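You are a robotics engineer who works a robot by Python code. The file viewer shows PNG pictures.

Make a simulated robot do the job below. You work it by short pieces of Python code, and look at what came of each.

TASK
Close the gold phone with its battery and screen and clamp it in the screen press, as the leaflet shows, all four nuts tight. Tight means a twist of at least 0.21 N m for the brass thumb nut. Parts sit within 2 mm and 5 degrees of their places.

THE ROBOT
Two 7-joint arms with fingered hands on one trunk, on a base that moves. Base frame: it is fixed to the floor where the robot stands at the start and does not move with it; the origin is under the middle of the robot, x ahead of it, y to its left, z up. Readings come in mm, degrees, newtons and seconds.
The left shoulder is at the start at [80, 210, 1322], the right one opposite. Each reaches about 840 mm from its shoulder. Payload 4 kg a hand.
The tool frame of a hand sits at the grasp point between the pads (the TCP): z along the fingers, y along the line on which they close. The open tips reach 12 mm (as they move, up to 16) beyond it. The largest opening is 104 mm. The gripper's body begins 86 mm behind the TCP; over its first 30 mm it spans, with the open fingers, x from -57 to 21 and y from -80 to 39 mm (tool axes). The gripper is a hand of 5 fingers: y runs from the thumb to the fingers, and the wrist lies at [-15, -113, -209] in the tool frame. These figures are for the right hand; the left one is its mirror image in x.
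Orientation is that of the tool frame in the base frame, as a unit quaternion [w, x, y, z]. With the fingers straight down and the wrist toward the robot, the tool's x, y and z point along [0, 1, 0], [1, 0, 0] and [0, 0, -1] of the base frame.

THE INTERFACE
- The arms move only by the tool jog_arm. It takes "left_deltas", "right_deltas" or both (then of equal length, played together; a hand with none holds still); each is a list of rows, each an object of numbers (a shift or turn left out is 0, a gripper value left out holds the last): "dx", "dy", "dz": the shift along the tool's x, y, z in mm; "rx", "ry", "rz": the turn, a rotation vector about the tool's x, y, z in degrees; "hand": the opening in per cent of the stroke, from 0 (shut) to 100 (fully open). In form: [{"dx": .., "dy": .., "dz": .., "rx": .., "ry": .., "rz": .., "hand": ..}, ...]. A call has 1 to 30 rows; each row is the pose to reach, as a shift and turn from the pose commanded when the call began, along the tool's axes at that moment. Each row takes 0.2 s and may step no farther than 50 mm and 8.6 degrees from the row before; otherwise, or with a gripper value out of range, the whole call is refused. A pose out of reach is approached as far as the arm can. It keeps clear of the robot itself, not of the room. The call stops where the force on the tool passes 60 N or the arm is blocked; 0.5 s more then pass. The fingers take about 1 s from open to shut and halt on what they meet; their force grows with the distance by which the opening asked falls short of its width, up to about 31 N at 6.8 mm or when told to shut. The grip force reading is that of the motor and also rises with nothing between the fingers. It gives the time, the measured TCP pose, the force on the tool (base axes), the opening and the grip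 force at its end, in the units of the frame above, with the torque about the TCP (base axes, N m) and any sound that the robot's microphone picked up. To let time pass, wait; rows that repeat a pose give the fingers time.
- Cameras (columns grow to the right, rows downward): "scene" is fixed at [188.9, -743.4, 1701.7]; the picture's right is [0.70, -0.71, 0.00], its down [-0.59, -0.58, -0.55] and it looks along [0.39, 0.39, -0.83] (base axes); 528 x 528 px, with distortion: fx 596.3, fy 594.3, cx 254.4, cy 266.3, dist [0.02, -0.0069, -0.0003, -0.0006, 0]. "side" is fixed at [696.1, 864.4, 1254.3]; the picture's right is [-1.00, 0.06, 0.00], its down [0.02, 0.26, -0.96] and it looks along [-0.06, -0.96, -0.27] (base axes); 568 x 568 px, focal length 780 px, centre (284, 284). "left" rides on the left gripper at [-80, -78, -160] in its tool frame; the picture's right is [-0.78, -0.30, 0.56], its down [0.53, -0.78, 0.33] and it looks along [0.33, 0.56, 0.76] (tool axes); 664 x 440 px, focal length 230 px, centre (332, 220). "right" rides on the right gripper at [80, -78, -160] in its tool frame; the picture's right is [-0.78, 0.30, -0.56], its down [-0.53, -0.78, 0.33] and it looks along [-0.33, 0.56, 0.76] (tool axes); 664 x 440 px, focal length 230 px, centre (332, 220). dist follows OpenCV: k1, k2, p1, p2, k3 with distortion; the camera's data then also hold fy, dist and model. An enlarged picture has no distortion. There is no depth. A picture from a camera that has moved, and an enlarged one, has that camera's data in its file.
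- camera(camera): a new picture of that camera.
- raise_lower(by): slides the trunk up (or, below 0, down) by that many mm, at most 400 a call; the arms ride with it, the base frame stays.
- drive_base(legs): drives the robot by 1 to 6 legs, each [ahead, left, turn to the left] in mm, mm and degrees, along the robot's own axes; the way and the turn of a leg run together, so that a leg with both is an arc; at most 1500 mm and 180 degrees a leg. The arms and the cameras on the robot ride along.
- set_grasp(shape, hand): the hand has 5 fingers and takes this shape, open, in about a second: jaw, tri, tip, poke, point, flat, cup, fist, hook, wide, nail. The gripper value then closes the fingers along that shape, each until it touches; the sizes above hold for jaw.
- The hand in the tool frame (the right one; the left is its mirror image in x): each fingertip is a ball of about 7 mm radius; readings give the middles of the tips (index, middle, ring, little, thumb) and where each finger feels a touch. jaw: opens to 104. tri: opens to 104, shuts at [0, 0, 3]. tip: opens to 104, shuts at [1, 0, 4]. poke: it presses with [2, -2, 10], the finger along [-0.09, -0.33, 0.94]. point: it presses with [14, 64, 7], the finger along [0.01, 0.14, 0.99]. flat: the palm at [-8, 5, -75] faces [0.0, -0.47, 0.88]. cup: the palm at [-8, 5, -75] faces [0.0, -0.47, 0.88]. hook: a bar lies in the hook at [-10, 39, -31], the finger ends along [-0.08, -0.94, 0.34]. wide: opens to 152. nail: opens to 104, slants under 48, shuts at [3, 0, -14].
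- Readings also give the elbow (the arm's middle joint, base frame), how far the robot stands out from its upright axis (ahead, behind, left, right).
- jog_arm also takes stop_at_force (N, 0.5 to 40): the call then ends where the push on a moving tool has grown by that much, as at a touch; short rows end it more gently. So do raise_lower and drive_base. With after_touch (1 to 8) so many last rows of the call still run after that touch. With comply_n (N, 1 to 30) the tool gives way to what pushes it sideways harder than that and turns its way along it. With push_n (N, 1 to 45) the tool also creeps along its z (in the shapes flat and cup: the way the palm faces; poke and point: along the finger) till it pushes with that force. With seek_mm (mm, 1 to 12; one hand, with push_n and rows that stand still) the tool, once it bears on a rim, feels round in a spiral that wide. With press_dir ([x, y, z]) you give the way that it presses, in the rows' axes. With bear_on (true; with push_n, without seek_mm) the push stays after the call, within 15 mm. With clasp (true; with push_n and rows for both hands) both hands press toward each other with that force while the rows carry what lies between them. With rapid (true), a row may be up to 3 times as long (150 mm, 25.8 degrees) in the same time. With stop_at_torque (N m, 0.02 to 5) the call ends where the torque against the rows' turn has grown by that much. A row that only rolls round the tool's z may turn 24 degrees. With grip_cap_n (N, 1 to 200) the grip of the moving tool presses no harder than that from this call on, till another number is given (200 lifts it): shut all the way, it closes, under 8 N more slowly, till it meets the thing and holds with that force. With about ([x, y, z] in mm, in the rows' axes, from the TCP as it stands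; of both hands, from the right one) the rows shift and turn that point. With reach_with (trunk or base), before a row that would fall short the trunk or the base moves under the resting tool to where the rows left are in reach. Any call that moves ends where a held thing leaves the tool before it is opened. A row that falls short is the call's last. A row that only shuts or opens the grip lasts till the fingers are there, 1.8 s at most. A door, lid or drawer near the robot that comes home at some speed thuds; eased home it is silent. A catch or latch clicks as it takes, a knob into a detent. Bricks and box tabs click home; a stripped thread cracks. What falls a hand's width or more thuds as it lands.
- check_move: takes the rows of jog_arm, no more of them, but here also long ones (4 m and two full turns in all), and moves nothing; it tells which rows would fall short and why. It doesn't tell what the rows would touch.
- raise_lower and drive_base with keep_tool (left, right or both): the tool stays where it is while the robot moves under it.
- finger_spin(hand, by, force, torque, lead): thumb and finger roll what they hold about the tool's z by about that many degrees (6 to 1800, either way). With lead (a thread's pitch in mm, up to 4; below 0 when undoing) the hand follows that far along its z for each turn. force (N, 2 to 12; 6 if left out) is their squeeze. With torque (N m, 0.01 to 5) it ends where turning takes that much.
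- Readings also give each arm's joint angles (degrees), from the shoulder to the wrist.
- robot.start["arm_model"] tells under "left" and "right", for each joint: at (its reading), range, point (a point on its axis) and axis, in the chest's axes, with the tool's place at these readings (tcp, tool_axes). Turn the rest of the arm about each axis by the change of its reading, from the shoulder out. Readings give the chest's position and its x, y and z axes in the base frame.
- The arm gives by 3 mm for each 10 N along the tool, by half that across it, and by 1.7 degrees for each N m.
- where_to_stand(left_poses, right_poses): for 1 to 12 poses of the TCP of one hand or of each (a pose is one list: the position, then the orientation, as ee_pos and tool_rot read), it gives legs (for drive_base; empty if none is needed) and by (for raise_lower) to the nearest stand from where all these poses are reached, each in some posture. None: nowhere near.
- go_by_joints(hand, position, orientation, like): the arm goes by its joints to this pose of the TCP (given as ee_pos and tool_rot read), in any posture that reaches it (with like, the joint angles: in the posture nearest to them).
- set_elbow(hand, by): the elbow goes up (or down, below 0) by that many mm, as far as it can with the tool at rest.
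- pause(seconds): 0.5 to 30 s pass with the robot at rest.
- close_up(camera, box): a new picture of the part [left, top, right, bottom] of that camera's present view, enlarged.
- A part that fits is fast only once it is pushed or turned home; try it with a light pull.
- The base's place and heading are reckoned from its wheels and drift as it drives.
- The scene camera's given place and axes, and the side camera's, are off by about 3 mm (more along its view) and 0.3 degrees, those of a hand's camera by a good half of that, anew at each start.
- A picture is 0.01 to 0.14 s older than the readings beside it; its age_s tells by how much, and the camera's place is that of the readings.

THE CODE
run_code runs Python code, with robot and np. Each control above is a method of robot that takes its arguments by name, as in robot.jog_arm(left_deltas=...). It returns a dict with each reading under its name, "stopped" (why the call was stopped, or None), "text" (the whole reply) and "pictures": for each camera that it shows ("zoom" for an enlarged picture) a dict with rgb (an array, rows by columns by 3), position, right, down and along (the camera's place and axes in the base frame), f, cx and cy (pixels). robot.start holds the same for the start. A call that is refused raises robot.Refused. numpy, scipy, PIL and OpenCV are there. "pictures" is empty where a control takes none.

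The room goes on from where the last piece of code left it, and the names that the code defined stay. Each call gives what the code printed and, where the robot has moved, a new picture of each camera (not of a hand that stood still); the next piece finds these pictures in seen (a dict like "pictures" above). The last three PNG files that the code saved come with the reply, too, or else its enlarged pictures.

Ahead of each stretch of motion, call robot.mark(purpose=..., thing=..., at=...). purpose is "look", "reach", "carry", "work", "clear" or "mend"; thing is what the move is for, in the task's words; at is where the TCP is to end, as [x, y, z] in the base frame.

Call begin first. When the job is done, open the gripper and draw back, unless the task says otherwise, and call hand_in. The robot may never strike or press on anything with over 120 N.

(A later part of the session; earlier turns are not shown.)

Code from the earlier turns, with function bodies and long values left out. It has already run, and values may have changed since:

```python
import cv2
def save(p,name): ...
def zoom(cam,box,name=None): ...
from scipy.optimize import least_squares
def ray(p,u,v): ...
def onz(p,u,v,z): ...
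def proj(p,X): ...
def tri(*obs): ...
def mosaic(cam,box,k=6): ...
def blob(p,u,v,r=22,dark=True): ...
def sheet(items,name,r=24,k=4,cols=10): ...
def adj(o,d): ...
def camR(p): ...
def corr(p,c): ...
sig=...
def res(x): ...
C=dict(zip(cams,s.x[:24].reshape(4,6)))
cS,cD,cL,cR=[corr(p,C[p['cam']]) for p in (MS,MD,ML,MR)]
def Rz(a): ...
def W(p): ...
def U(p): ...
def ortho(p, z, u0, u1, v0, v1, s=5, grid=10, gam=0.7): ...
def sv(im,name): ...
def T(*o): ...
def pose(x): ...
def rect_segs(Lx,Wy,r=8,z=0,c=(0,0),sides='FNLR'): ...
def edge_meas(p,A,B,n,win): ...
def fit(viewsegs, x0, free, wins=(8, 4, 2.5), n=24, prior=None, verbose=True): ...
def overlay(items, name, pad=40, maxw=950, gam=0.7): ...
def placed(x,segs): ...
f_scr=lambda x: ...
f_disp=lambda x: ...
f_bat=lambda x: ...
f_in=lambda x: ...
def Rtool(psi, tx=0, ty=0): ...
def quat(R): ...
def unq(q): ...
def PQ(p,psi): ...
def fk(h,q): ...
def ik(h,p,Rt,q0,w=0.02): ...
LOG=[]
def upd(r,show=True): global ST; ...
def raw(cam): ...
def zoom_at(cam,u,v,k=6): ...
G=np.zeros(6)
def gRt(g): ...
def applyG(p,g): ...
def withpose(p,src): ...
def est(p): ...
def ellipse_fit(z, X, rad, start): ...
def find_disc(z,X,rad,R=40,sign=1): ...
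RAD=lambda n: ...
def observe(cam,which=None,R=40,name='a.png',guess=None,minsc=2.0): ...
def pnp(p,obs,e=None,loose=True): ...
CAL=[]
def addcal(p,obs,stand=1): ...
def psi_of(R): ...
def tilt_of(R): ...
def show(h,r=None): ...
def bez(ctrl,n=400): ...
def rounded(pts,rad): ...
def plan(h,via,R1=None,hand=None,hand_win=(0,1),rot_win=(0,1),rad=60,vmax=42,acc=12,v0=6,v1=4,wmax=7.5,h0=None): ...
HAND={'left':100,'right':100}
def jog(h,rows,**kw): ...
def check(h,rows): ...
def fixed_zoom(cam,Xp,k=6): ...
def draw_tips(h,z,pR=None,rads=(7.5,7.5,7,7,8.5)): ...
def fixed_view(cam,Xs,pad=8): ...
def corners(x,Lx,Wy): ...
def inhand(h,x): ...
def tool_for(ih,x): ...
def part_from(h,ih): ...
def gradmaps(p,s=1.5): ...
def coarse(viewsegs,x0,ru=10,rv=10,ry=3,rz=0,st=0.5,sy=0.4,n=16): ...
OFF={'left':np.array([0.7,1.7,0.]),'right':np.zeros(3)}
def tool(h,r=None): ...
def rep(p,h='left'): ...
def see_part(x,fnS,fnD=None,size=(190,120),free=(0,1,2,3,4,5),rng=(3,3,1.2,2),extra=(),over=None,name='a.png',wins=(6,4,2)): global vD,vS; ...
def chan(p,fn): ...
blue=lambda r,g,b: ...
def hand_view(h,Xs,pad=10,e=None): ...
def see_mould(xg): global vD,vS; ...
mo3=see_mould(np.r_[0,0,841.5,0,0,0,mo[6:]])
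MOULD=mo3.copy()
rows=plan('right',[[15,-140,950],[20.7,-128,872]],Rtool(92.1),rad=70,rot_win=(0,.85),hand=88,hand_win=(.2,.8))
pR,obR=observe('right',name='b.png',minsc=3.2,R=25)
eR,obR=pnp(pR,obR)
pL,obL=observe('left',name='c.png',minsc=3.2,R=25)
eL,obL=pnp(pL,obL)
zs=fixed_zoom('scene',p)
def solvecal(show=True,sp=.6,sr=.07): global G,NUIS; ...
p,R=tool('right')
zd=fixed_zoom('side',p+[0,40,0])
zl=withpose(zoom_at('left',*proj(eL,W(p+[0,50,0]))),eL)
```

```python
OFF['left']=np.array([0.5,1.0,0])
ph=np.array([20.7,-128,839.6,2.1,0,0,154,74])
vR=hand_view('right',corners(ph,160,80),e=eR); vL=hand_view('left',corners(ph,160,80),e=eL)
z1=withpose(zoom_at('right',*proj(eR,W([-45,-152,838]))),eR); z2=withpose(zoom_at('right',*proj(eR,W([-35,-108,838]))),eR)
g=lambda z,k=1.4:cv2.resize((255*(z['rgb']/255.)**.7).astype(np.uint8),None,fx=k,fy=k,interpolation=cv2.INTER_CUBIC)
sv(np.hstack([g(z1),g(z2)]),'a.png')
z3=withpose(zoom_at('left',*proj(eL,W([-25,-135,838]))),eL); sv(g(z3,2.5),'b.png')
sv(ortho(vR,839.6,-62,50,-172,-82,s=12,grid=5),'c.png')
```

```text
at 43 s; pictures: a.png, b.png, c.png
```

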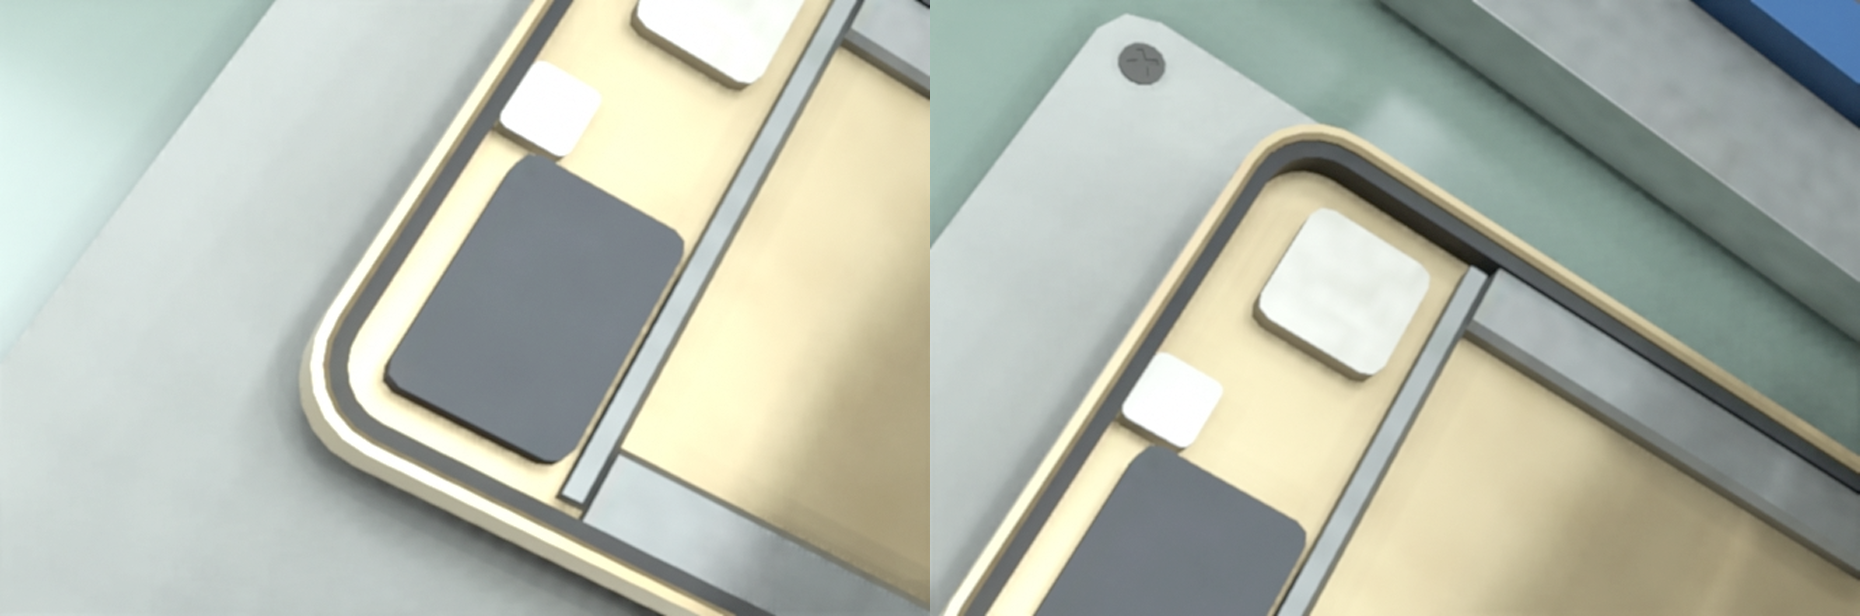

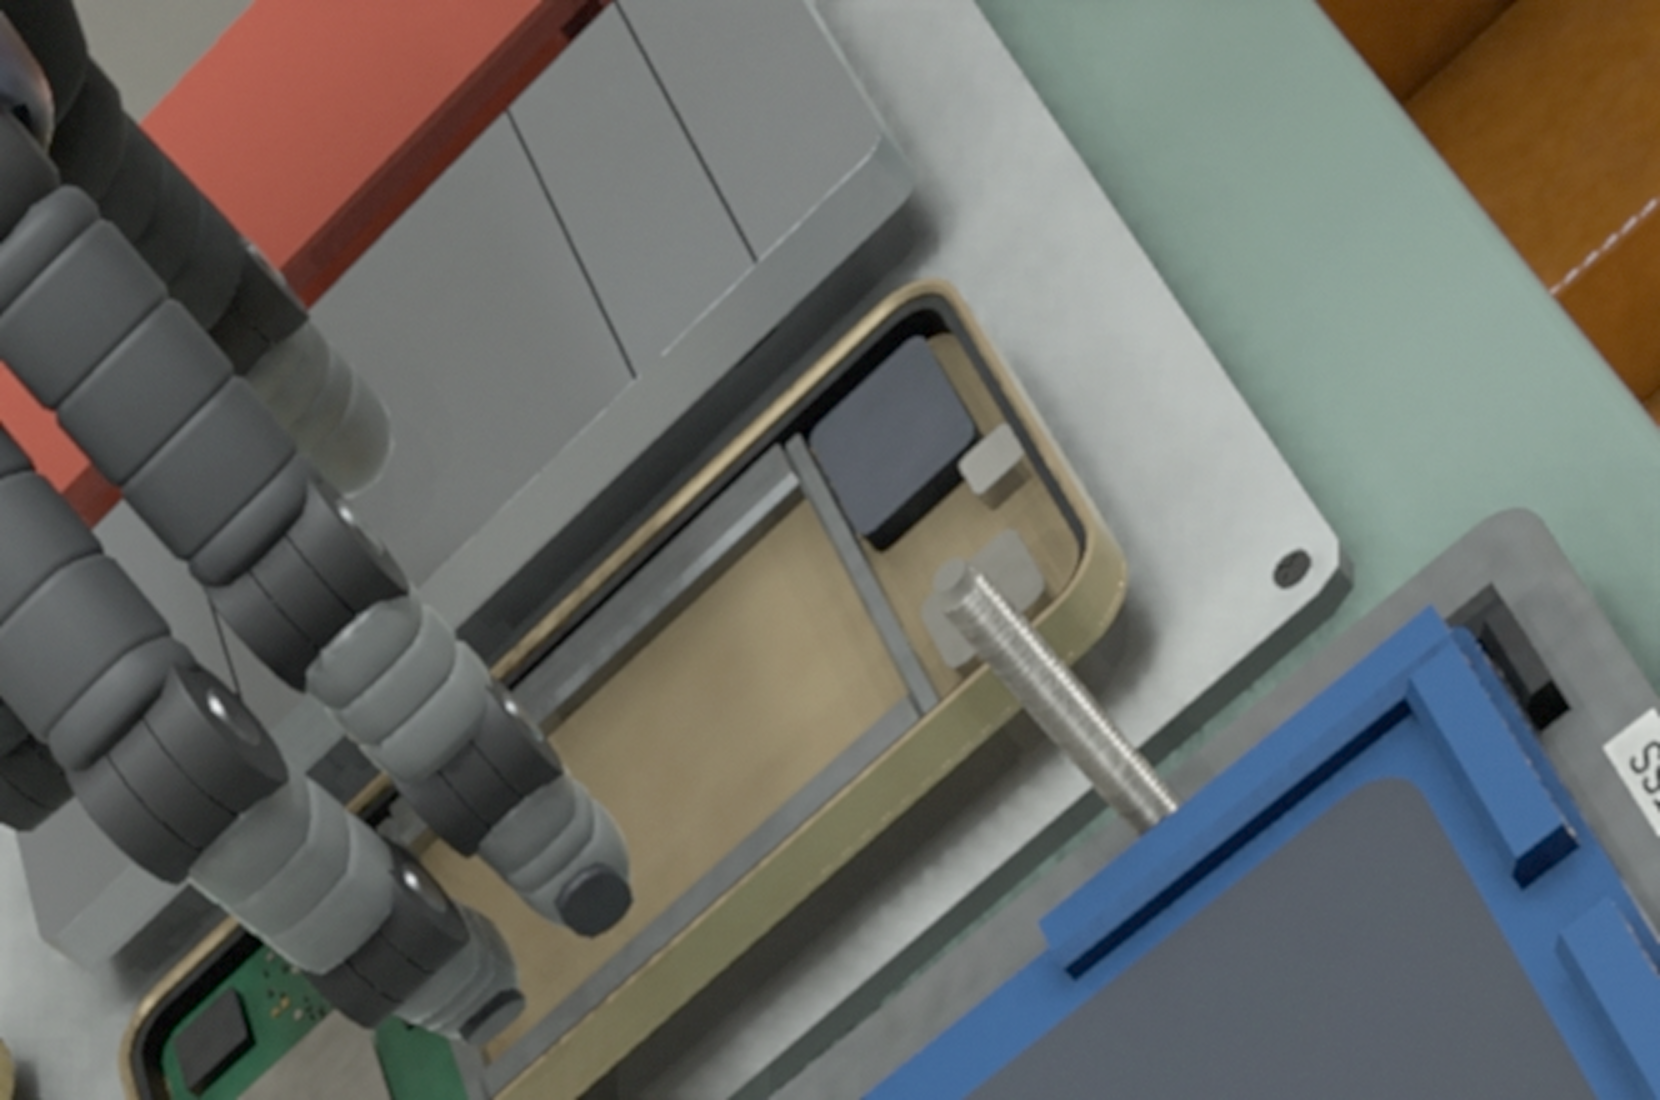

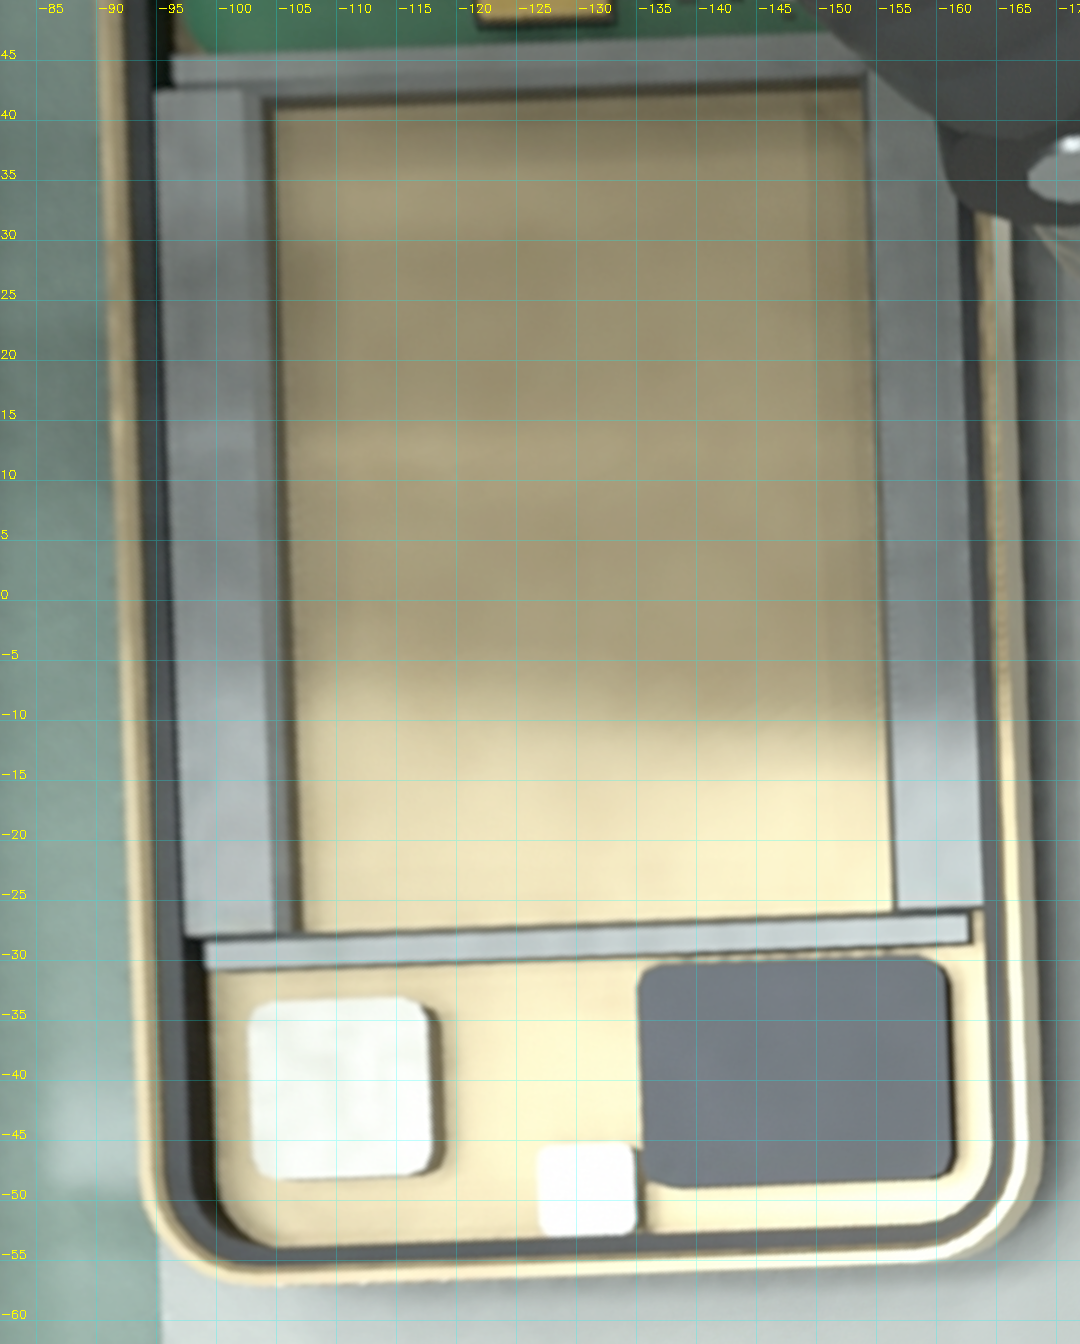

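```python
gold=lambda r,g,b:((r-b)/(r+b+20))*4.0
NRM={'F':np.array([1.,0,0]),'N':np.array([-1.,0,0]),'L':np.array([0,1.,0]),'R':np.array([0,-1.,0])}
def facing(p,x,s,Lx,Wy):
    R,t=pose(x); c=R.T@(U(p['position'])-t); return c@NRM[s]>(Lx/2 if s in 'FN' else Wy/2)
def box_model(p,x0,Lx,Wy,th,r,sides='FNLR'):
    # silhouette edges of a slab whose top is z=0
    f={s:facing(p,x0,s,Lx,Wy) for s in sides}
    return lambda x:[rect_segs(Lx,Wy,r,z=-th if f[s] else 0,sides=s)[0] for s in sides]
def phone_model(p,x0,sides='FNLR'):
    f={s:facing(p,x0,s,154,74) for s in sides}
    def fn(x):
        o=[rect_segs(x[6],x[7],12,z=-x[8] if f[s] else 0,sides=s)[0] for s in sides]
        o+=[rect_segs(x[6]-2*x[9],x[7]-2*x[9],12,z=-x[10],sides=s)[0] for s in sides if not f[s]]
        return o
    return fn
x0=[20.7,-128,839.6,2.1,0,0,154,74,7.6,1.6,1.8]
vs=[(c,phone_model(c,x0)) for c in (cS,cD,vR,vL,cR)]
ph=fit([(chan(c,gold),f) for c,f in vs],x0,[0,1,2,3,6,7,8,9,10],wins=(4,3)); print(ph)
ph=fit(vs,ph,[0,1,2,3,6,7,8,9,10],wins=(2.5,2)); print(ph)
overlay([(c,placed(ph,f(ph))) for c,f in vs[:4]],'a.png')
```

```text
[(24, -0.2, 0.2), (24, 0.4, 0.4), (24, 0.0, 0.1), (24, 0.2, 0.2), (24, -0.2, 0.2), (24, -0.1, 0.1), (24, 0.7, 0.7), (24, 0.2, 0.2), (23, 0.2, 0.3), (23, -0.2, 0.2), (24, -0.2, 0.2), (24, 0.0, 0.0), (12, 0.3, 1.1), (24, -0.5, 0.5), (23, -0.0, 0.2), (18, -0.4, 0.4), (12, 0.6, 1.4), (21, -0.1, 0.2), (24, 0.2, 0.2), (24, 1.3, 1.3), (24, -0.5, 0.5), (19, -1.7, 1.7), (21, 0.4, 0.4), (19, 0.7, 0.7), (17, -0.1, 0.1), (24, -0.5, 0.5), (24, 0.1, 0.1), (17, 0.2, 0.6), (18, 0.1, 0.2), (20, 1.3, 1.3), (16, 0.6, 0.9)]
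[  20.82 -128.15  839.51    2.08    0.      0.    153.93   74.16    8.04    1.54    1.59]
   [0, (24, -0.0, 0.0), (24, 0.0, 0.1), (24, 0.3, 0.3), (24, -0.2, 0.2), (24, -0.2, 0.2), (24, 0.2, 0.2), (24, -0.3, 0.3), (24, 0.0, 0.1), (24, 0.2, 0.3), (24, -0.0, 0.0), (23, -0.0, 0.1), 0, (24, 0.1, 0.1), (20, -0.2, 0.2), (16, -0.2, 0.3), 0, (21, 0.2, 0.2), (2, 0.5, 0.5), (8, -0.4, 0.4), (22, 0.1, 0.1), (19, -0.5, 0.5), (24, 0.2, 0.2), (20, 0.3, 0.3), (2, -1.0, 1.0), (24, -0.1, 0.1), 0, (3, 0.0, 0.6), (16, 0.1, 0.1), (24, 0.4, 0.4), (8, -0.5, 0.5)]
[  20.89 -128.03  839.32    2.11    0.      0.    154.01   74.09    7.19    1.54    0.66]
at 43 s; pictures: a.png
```

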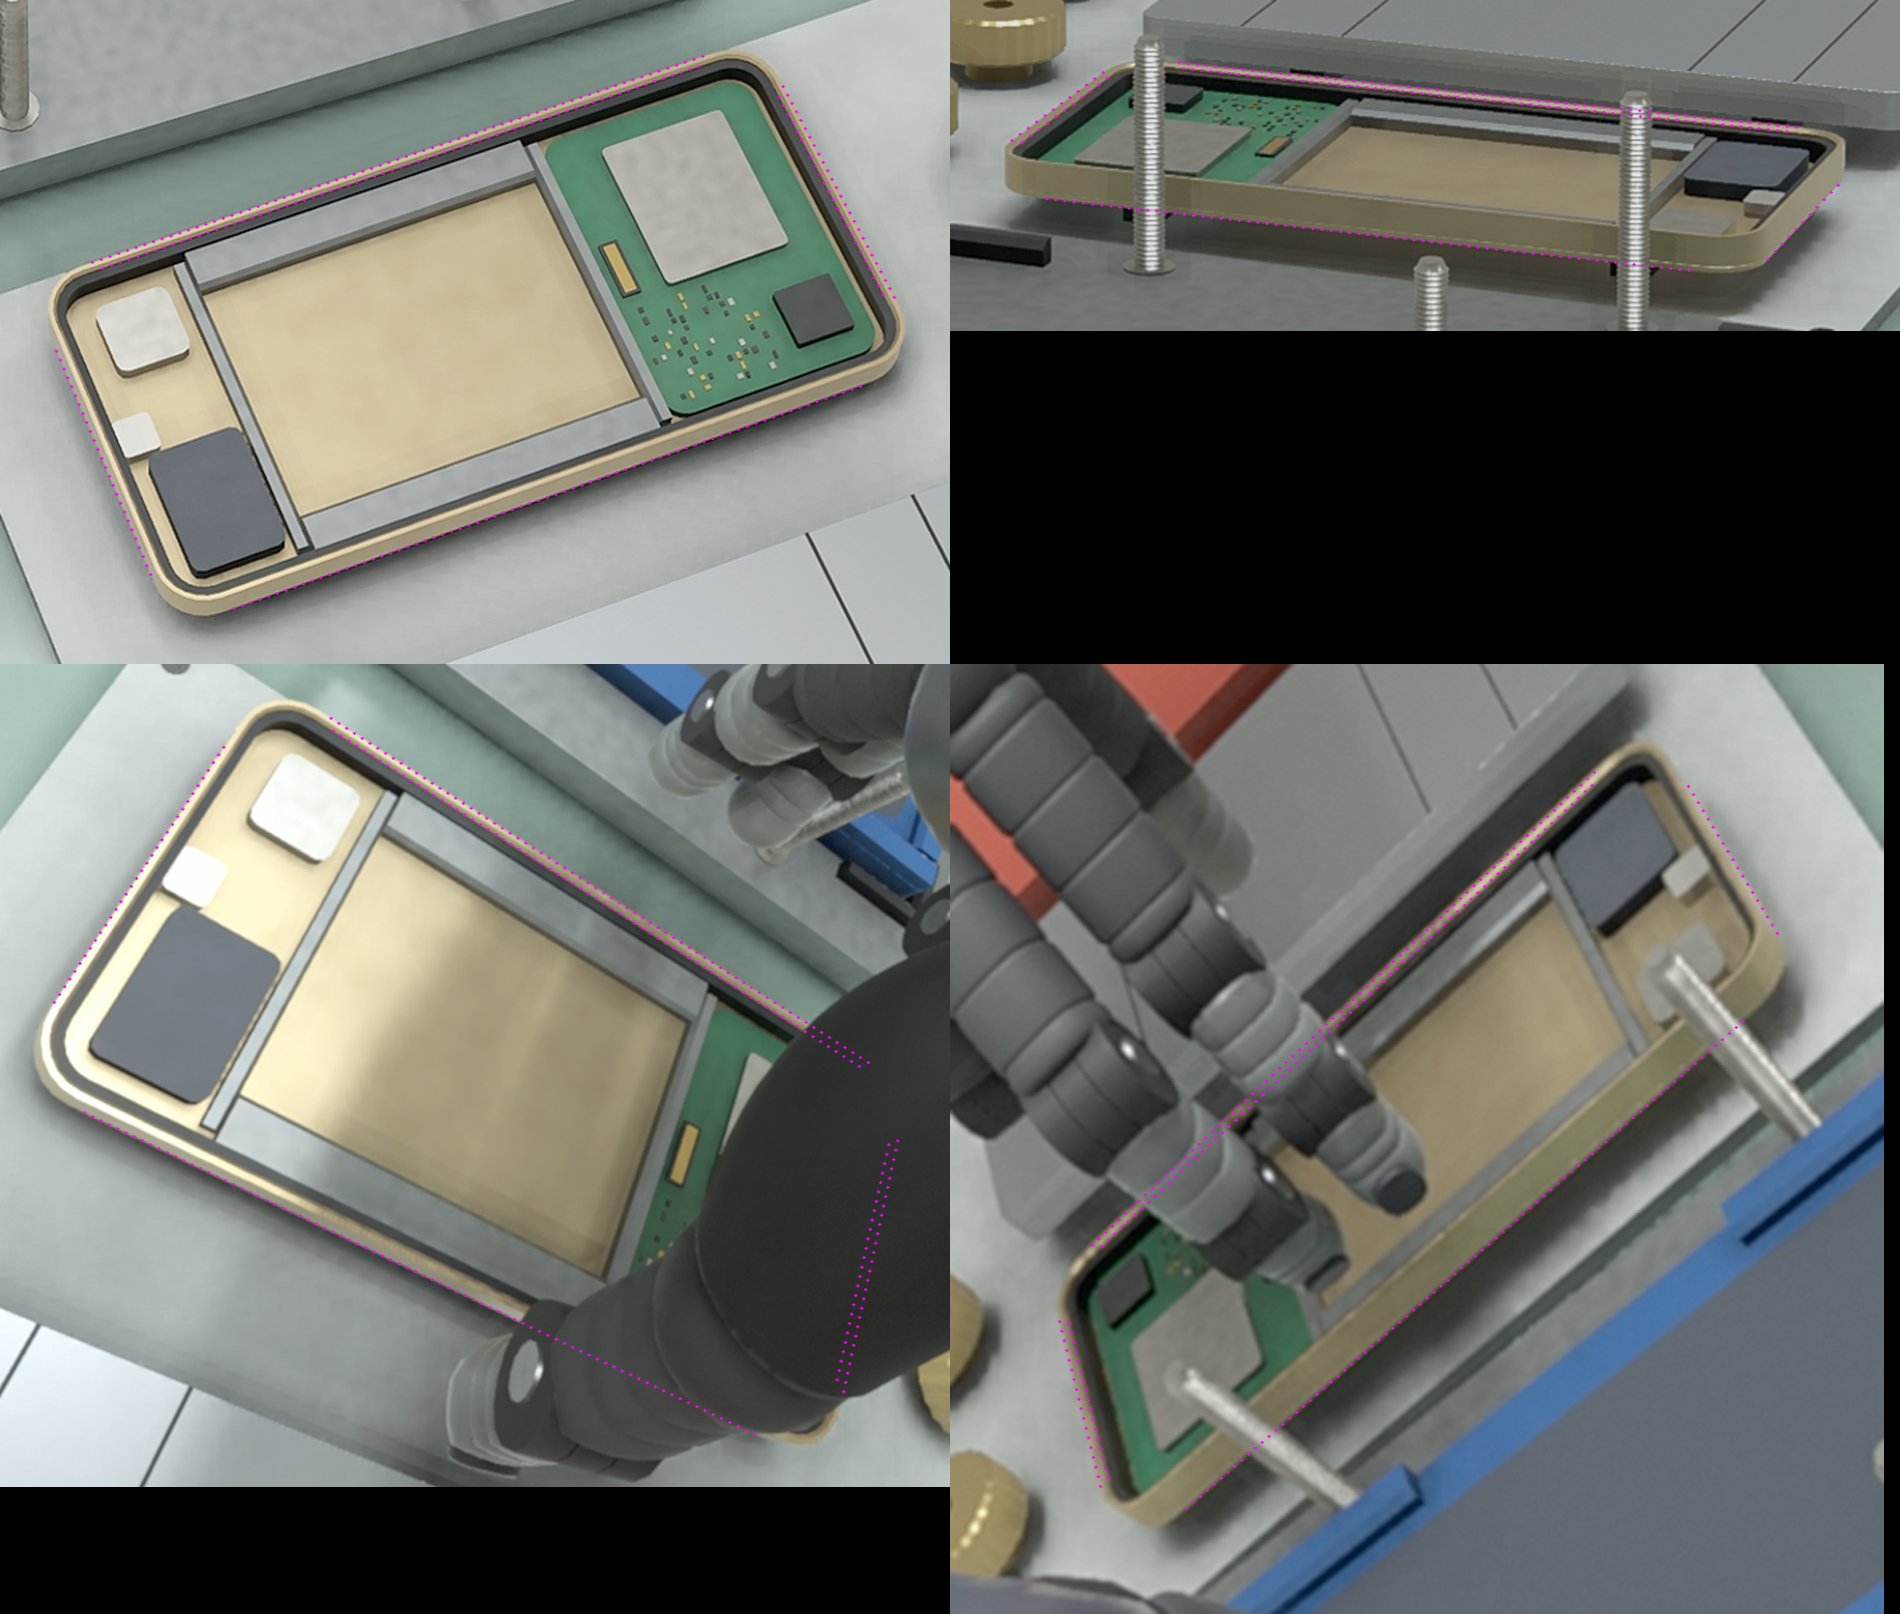

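```python
PH0=ph.copy()
robot.mark(purpose='reach',thing='gold phone',at=rep([20.8,-128,840],'right'))
rows=plan('right',[[20.8,-128.05,856],[20.8,-128.05,839.8]],Rtool(92.1,tx=-.8),acc=4,v0=3,v1=2,rad=10,rot_win=(0,.6))
rows.append({**rows[-1]}); rows.append({**rows[-1],'hand':0})
r=jog('right',rows,grip_cap_n=14)
def locate(h,R=25,name=None,which=None):
    p,ob=observe(h,name=name,minsc=3.2,R=R,which=which); e,ob=pnp(p,ob); return p,ob,e
def see_phone(xg,cams,rng=None,name='a.png',free=(0,1,2,3,4,5)):
    vs=[(c,phone_model(c,xg)) for c in cams]; vg=[(chan(c,gold),f) for c,f in vs]
    x0=coarse(vg,xg,*rng) if rng else xg
    y=fit(vg,x0,list(free),wins=(9,5,3),verbose=False); y=fit(vs,y,list(free),wins=(2.5,2)); print(np.array(xg[:6]),y[:6])
    overlay([(c,placed(y,f(y))) for c,f in vs],name); return y
pR,obR,eR=locate('right')
vR=hand_view('right',corners(ph,160,80),e=eR); vL=hand_view('left',corners(ph,160,80),e=eL); vD=fixed_view('side',corners(ph,160,80))
ph=see_phone(ph,[vR,vL,vD]); ihR=inhand('right',ph); print(ihR[0])
```

```text
right t 45.9 tcp [  20.51 -127.51  840.31] psi 92.34 tilt [-0.14  1.03] F [-0.45  0.    0.8 ] T [-0.   -0.01  0.03] gap 67.0 grip 14.0 stop None
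   tips [[9.2, 42.0, 3.9], [-7.7, 42.0, 4.4], [-24.6, -7.5, -61.2], [-35.7, -8.1, -67.2], [0.2, -40.9, 2.8]] q [24.8, 24.2, -29.4, 66.2, 49.6, -88.4, -91.9] {'right_touch': [[8.7, 38.5, 4.1], [-7.7, 38.0, 3.0], None, None, [-0.6, -36.0, 2.1]]}
    ["right joints allow a turn about the tool's z of: [250.0, -110.0]"]
pnp right [ 0.75  1.6  -0.49  0.06  0.01 -0.07] sd [0.1  0.09 0.06 0.01 0.02 0.01] {'B1a': 0.1, 'B1b': 0.1, 'B2a': 0.1, 'B2b': 0.3, 'N2': 0.1, 'NL': 18.9, 'NR': 0.2, 'TL_fl': 35.5, 'TL_fr': 0.1, 'TL_nl': 0.1, 'TL_nr': 0.0, 'TR_nl': 0.2}
   [(6, 0.2, 0.7), (24, 0.0, 0.1), (18, -0.3, 0.3), (15, -0.0, 0.1), (3, 0.1, 0.2), (18, 0.2, 0.2), 0, (7, -0.2, 0.2), (18, 0.1, 0.1), (14, -0.4, 0.4), (24, 0.0, 0.1), (16, 0.4, 0.4), (12, -0.3, 0.9), (24, -0.2, 0.2), (21, -0.1, 0.1), (19, 0.0, 0.3), (9, -0.1, 0.7), (17, 0.0, 0.1)]
[  20.89 -128.03  839.32    2.11    0.      0.  ] [  20.95 -126.74  839.4     2.33    0.1    -0.02]
[-0.47  0.74  0.93]
at 46 s; pictures: scene, right, side, a.png
```

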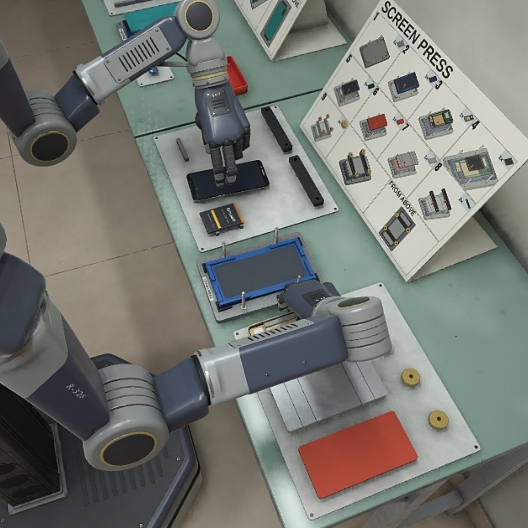

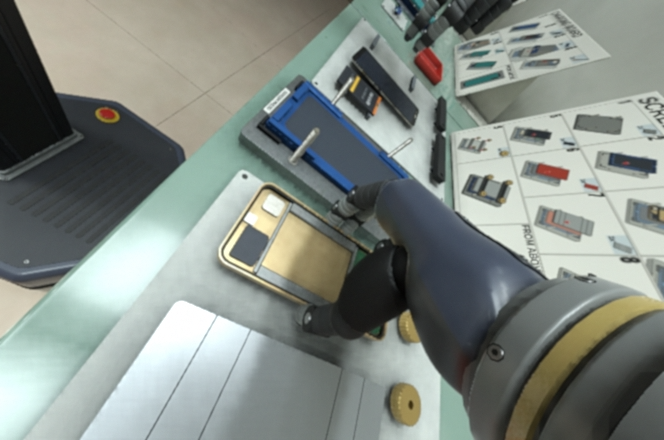

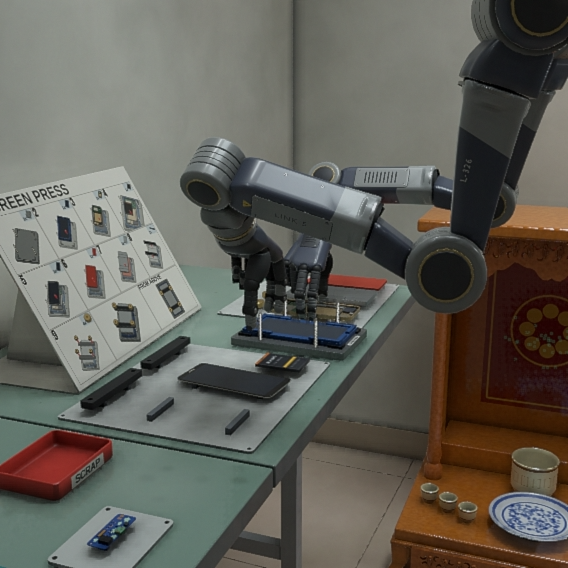

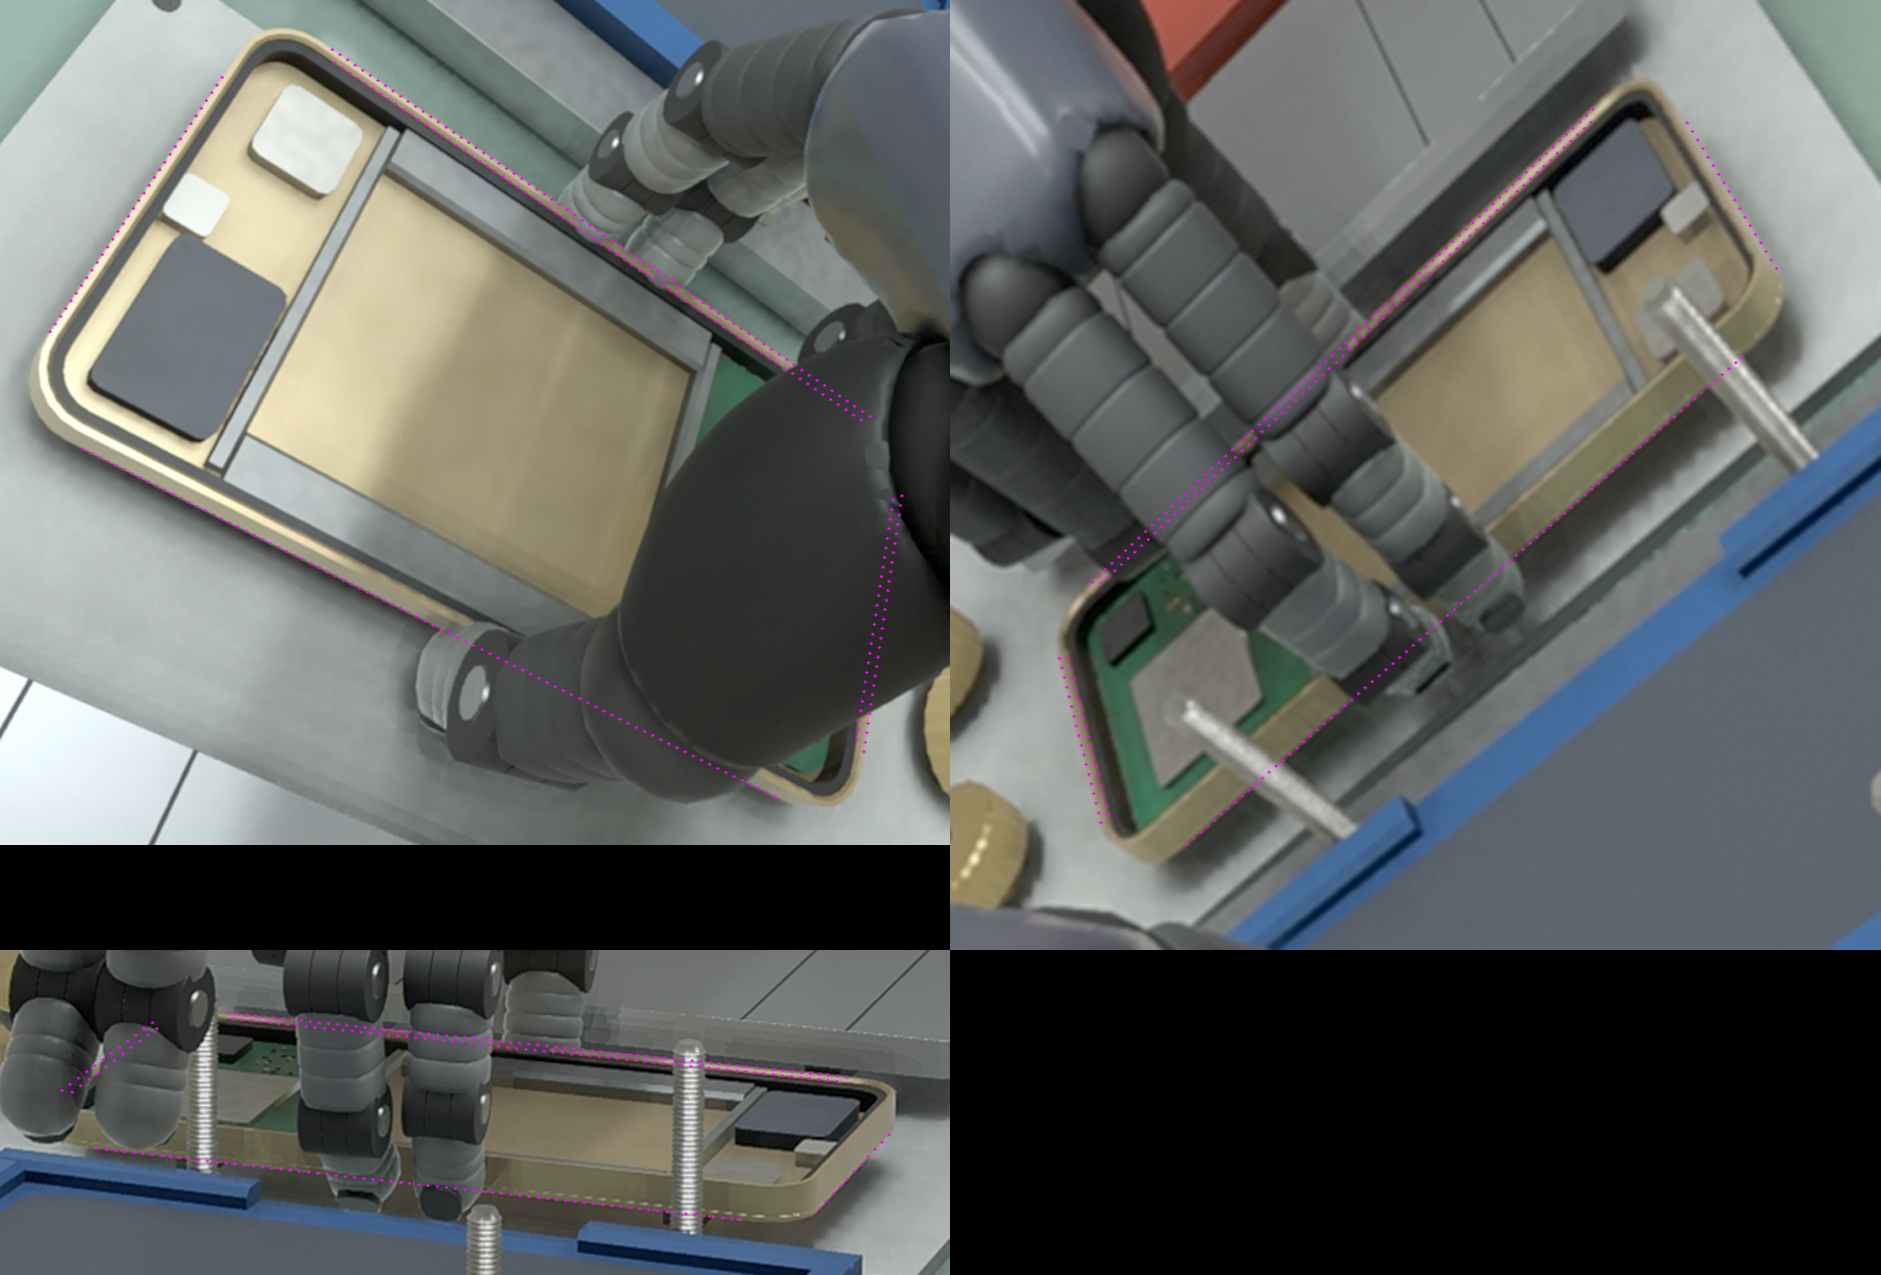

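```python
addcal(pR,obR)
PHT=np.array([MOULD[0],MOULD[1],MOULD[2]+7.3,MOULD[3],0,0])
pt,Rt=tool_for(ihR,PHT+[0,0,12,0,0,0]); p,R=tool('right')
robot.mark(purpose='carry',thing='gold phone',at=rep(pt-[0,0,8],'right'))
rows=plan('right',[[p[0],p[1],922],[pt[0],pt[1],922],pt],Rt,rad=[35,35],acc=3.5,v0=1.5,v1=2,vmax=28)
r=jog('right',rows)
xg=np.r_[part_from('right',ihR),ph[6:]]
pR,obR,eR=locate('right'); pL,obL,eL=locate('left',R=12)
vR=hand_view('right',corners(xg,170,90),e=eR); vL=hand_view('left',corners(xg,170,90),e=eL); vD=fixed_view('side',corners(xg,170,90))
ph=see_phone(xg,[vR,vL,vD],rng=(2,2,.8,2)); print(inhand('right',ph)[0])
```

```text
right t 49.6 tcp [  0.97  -0.12 861.91] psi 89.64 tilt [0.13 0.97] F [-0.18  0.13 -1.1 ] T [ 0.   -0.01  0.01] gap 66.2 grip 14.0 stop None
   tips [[8.4, 40.9, 3.9], [-8.7, 42.9, 3.9], [-25.0, -4.5, -64.5], [-37.1, -5.5, -70.7], [0.2, -40.9, 2.8]] q [11.3, 21.5, -34.9, 74.4, 47.6, -78.2, -70.9] {'right_touch': [[7.8, 38.2, 4.1], [-9.3, 38.4, 3.9], None, None, [0.6, -35.8, 2.8]]}
    ["right joints allow a turn about the tool's z of: [230.0, -120.0]"]
pnp right [-0.42  0.27 -0.98  0.09  0.03 -0.03] sd [0.09 0.07 0.05 0.01 0.02 0.01] {'B1a': 0.1, 'B1b': 0.0, 'B2a': 0.2, 'FL': 24.5, 'FR': 0.4, 'NR': 0.2, 'TL_fl': 29.4, 'TL_nl': 0.2, 'TL_nr': 0.2, 'TR_fl': 0.4, 'TR_nl': 0.2}
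pnp left [ 0.46  0.28  0.48 -0.06 -0.01 -0.02] sd [0.4  0.18 0.1  0.02 0.07 0.03] {'B1b': 0.2, 'B2a': 0.2, 'FR': 3.2, 'NL': 0.2, 'NR': 14.1, 'TL_nr': 0.3, 'TR_nl': 0.2, 'TR_nr': 0.2}
   [(2, -0.3, 0.8), (24, -0.2, 0.2), (17, -0.3, 0.3), (15, -0.1, 0.1), (4, 0.1, 0.2), (18, 0.2, 0.2), 0, (24, 0.1, 0.1), (16, -0.3, 0.4), (12, 0.3, 0.6), 0, (12, 0.0, 0.1), (10, -0.4, 0.4), (24, 0.1, 0.1), (20, -0.0, 0.1), (16, 0.2, 0.3), (12, -0.3, 0.3), (15, 0.0, 0.0)]
[  1.45   0.63 861.    -0.37   0.04  -0.25] [  0.57   0.8  859.83  -0.54   0.08   0.02]
[0.41 0.89 2.09]
at 50 s; pictures: scene, right, side, a.png
```

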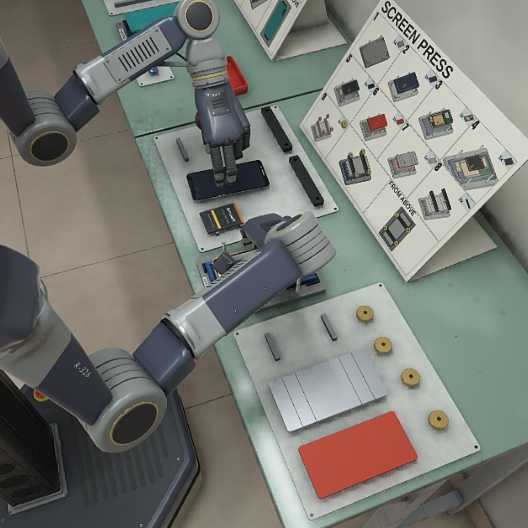

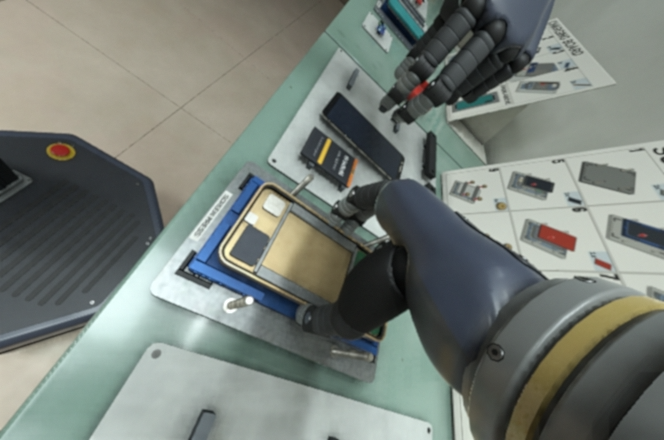

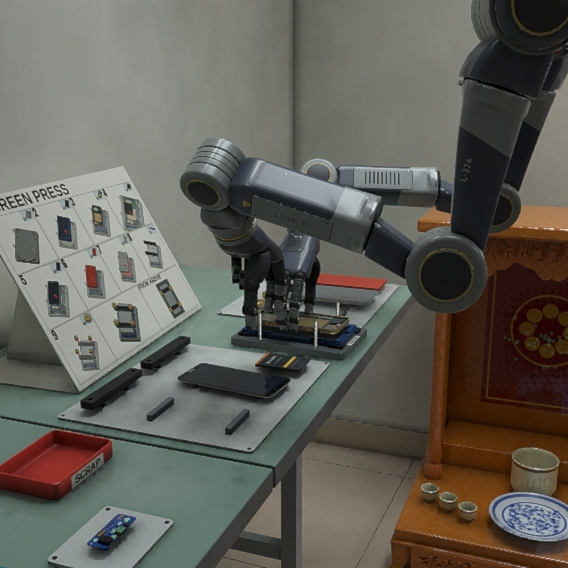

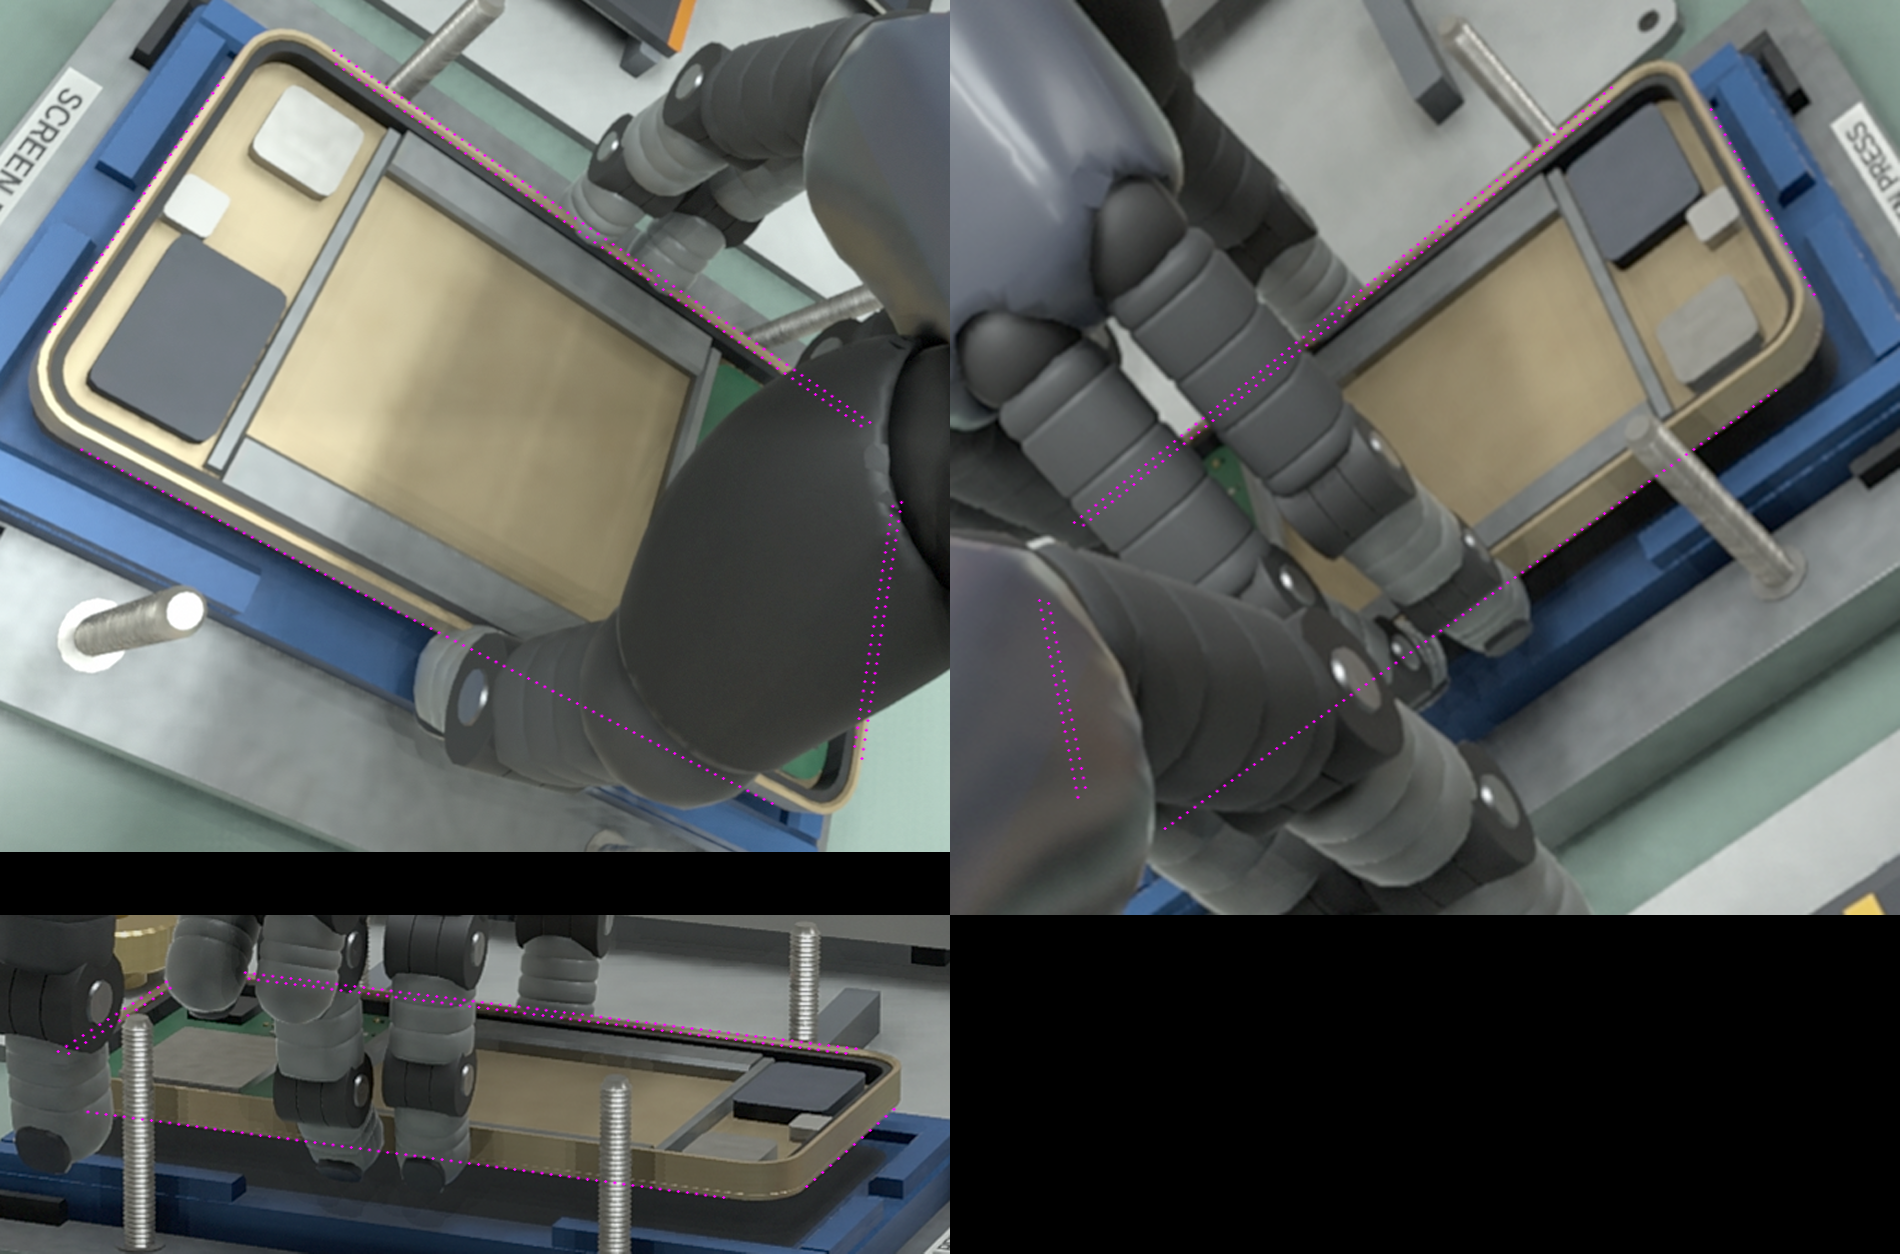

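```python
addcal(pR,obR)
ihR=inhand('right',ph); pt,Rt=tool_for(ihR,PHT+[0,0,2.7,0,0,0])
rows=plan('right',[pt+[0,0,5],pt],Rt,rad=2,acc=1,v0=1.5,v1=1,vmax=2.2,rot_win=(0,.4))
r=jog('right',rows,stop_at_force=3)
xg=np.r_[PHT+[0,0,2.7,0,0,0],ph[6:]]
pR,obR,eR=locate('right')
vR=hand_view('right',corners(xg,170,90),e=eR); vL=hand_view('left',corners(xg,170,90),e=eL); vD=fixed_view('side',corners(xg,170,90))
ph=see_phone(xg,[vR,vL,vD],rng=(1.5,1.5,.8,1.5)); print(inhand('right',ph)[0])
```

```text
right t 51.3 tcp [ -0.11  -1.1  853.91] psi 90.23 tilt [0.01 0.95] F [-0.31 -0.04 -0.1 ] T [ 0.    0.02 -0.05] gap 66.3 grip 14.3 stop stopped in row 5 (right hand): the force on the tool changed by as much as was asked; the commanded pose now lies on the row's line, as far along as the tool got
   tips [[8.8, 41.7, 4.3], [-8.7, 42.9, 3.9], [-25.0, -4.3, -65.4], [-37.1, -5.5, -70.7], [0.1, -42.5, 2.7]] q [11.2, 21.4, -34.9, 73.2, 47.8, -77.6, -72.2] {'right_touch': [[9.4, 37.4, 3.5], [-8.8, 37.3, 4.4], None, None, [-0.4, -37.1, 3.0]]}
    ["right joints allow a turn about the tool's z of: [230.0, -120.0]", "stopped in row 5 (right hand): the force on the tool changed by as much as was asked; the commanded pose now lies on the row's line, as far along as the tool got"]
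pnp right [-0.23  1.48 -0.44  0.05 -0.03  0.  ] sd [0.09 0.08 0.06 0.02 0.02 0.02] {'B1a': 0.1, 'B1b': 0.1, 'B2a': 0.1, 'FR': 0.3, 'NR': 0.1, 'TL_fl': 25.3, 'TL_nl': 0.2, 'TL_nr': 0.2, 'TR_nl': 0.2}
   [(6, -0.8, 1.1), (24, -0.1, 0.2), (19, -0.4, 0.4), (14, 0.0, 0.1), (3, -0.4, 0.4), (18, 0.3, 0.3), 0, (24, -0.1, 0.2), (18, -0.1, 0.2), (9, -0.4, 0.4), (1, 0.4, 0.4), (12, -0.1, 0.1), (13, 0.2, 0.2), (24, -0.0, 0.1), (14, -0.0, 0.1), (19, 0.6, 0.7), (21, -0.2, 0.3), (16, 0.1, 0.1)]
[ -0.09   0.55 851.05  -0.05   0.     0.  ] [ -0.37   0.27 852.74   0.43   0.09  -0.1 ]
[0.26 1.36 1.19]
at 51 s; pictures: scene, right, side, a.png
```

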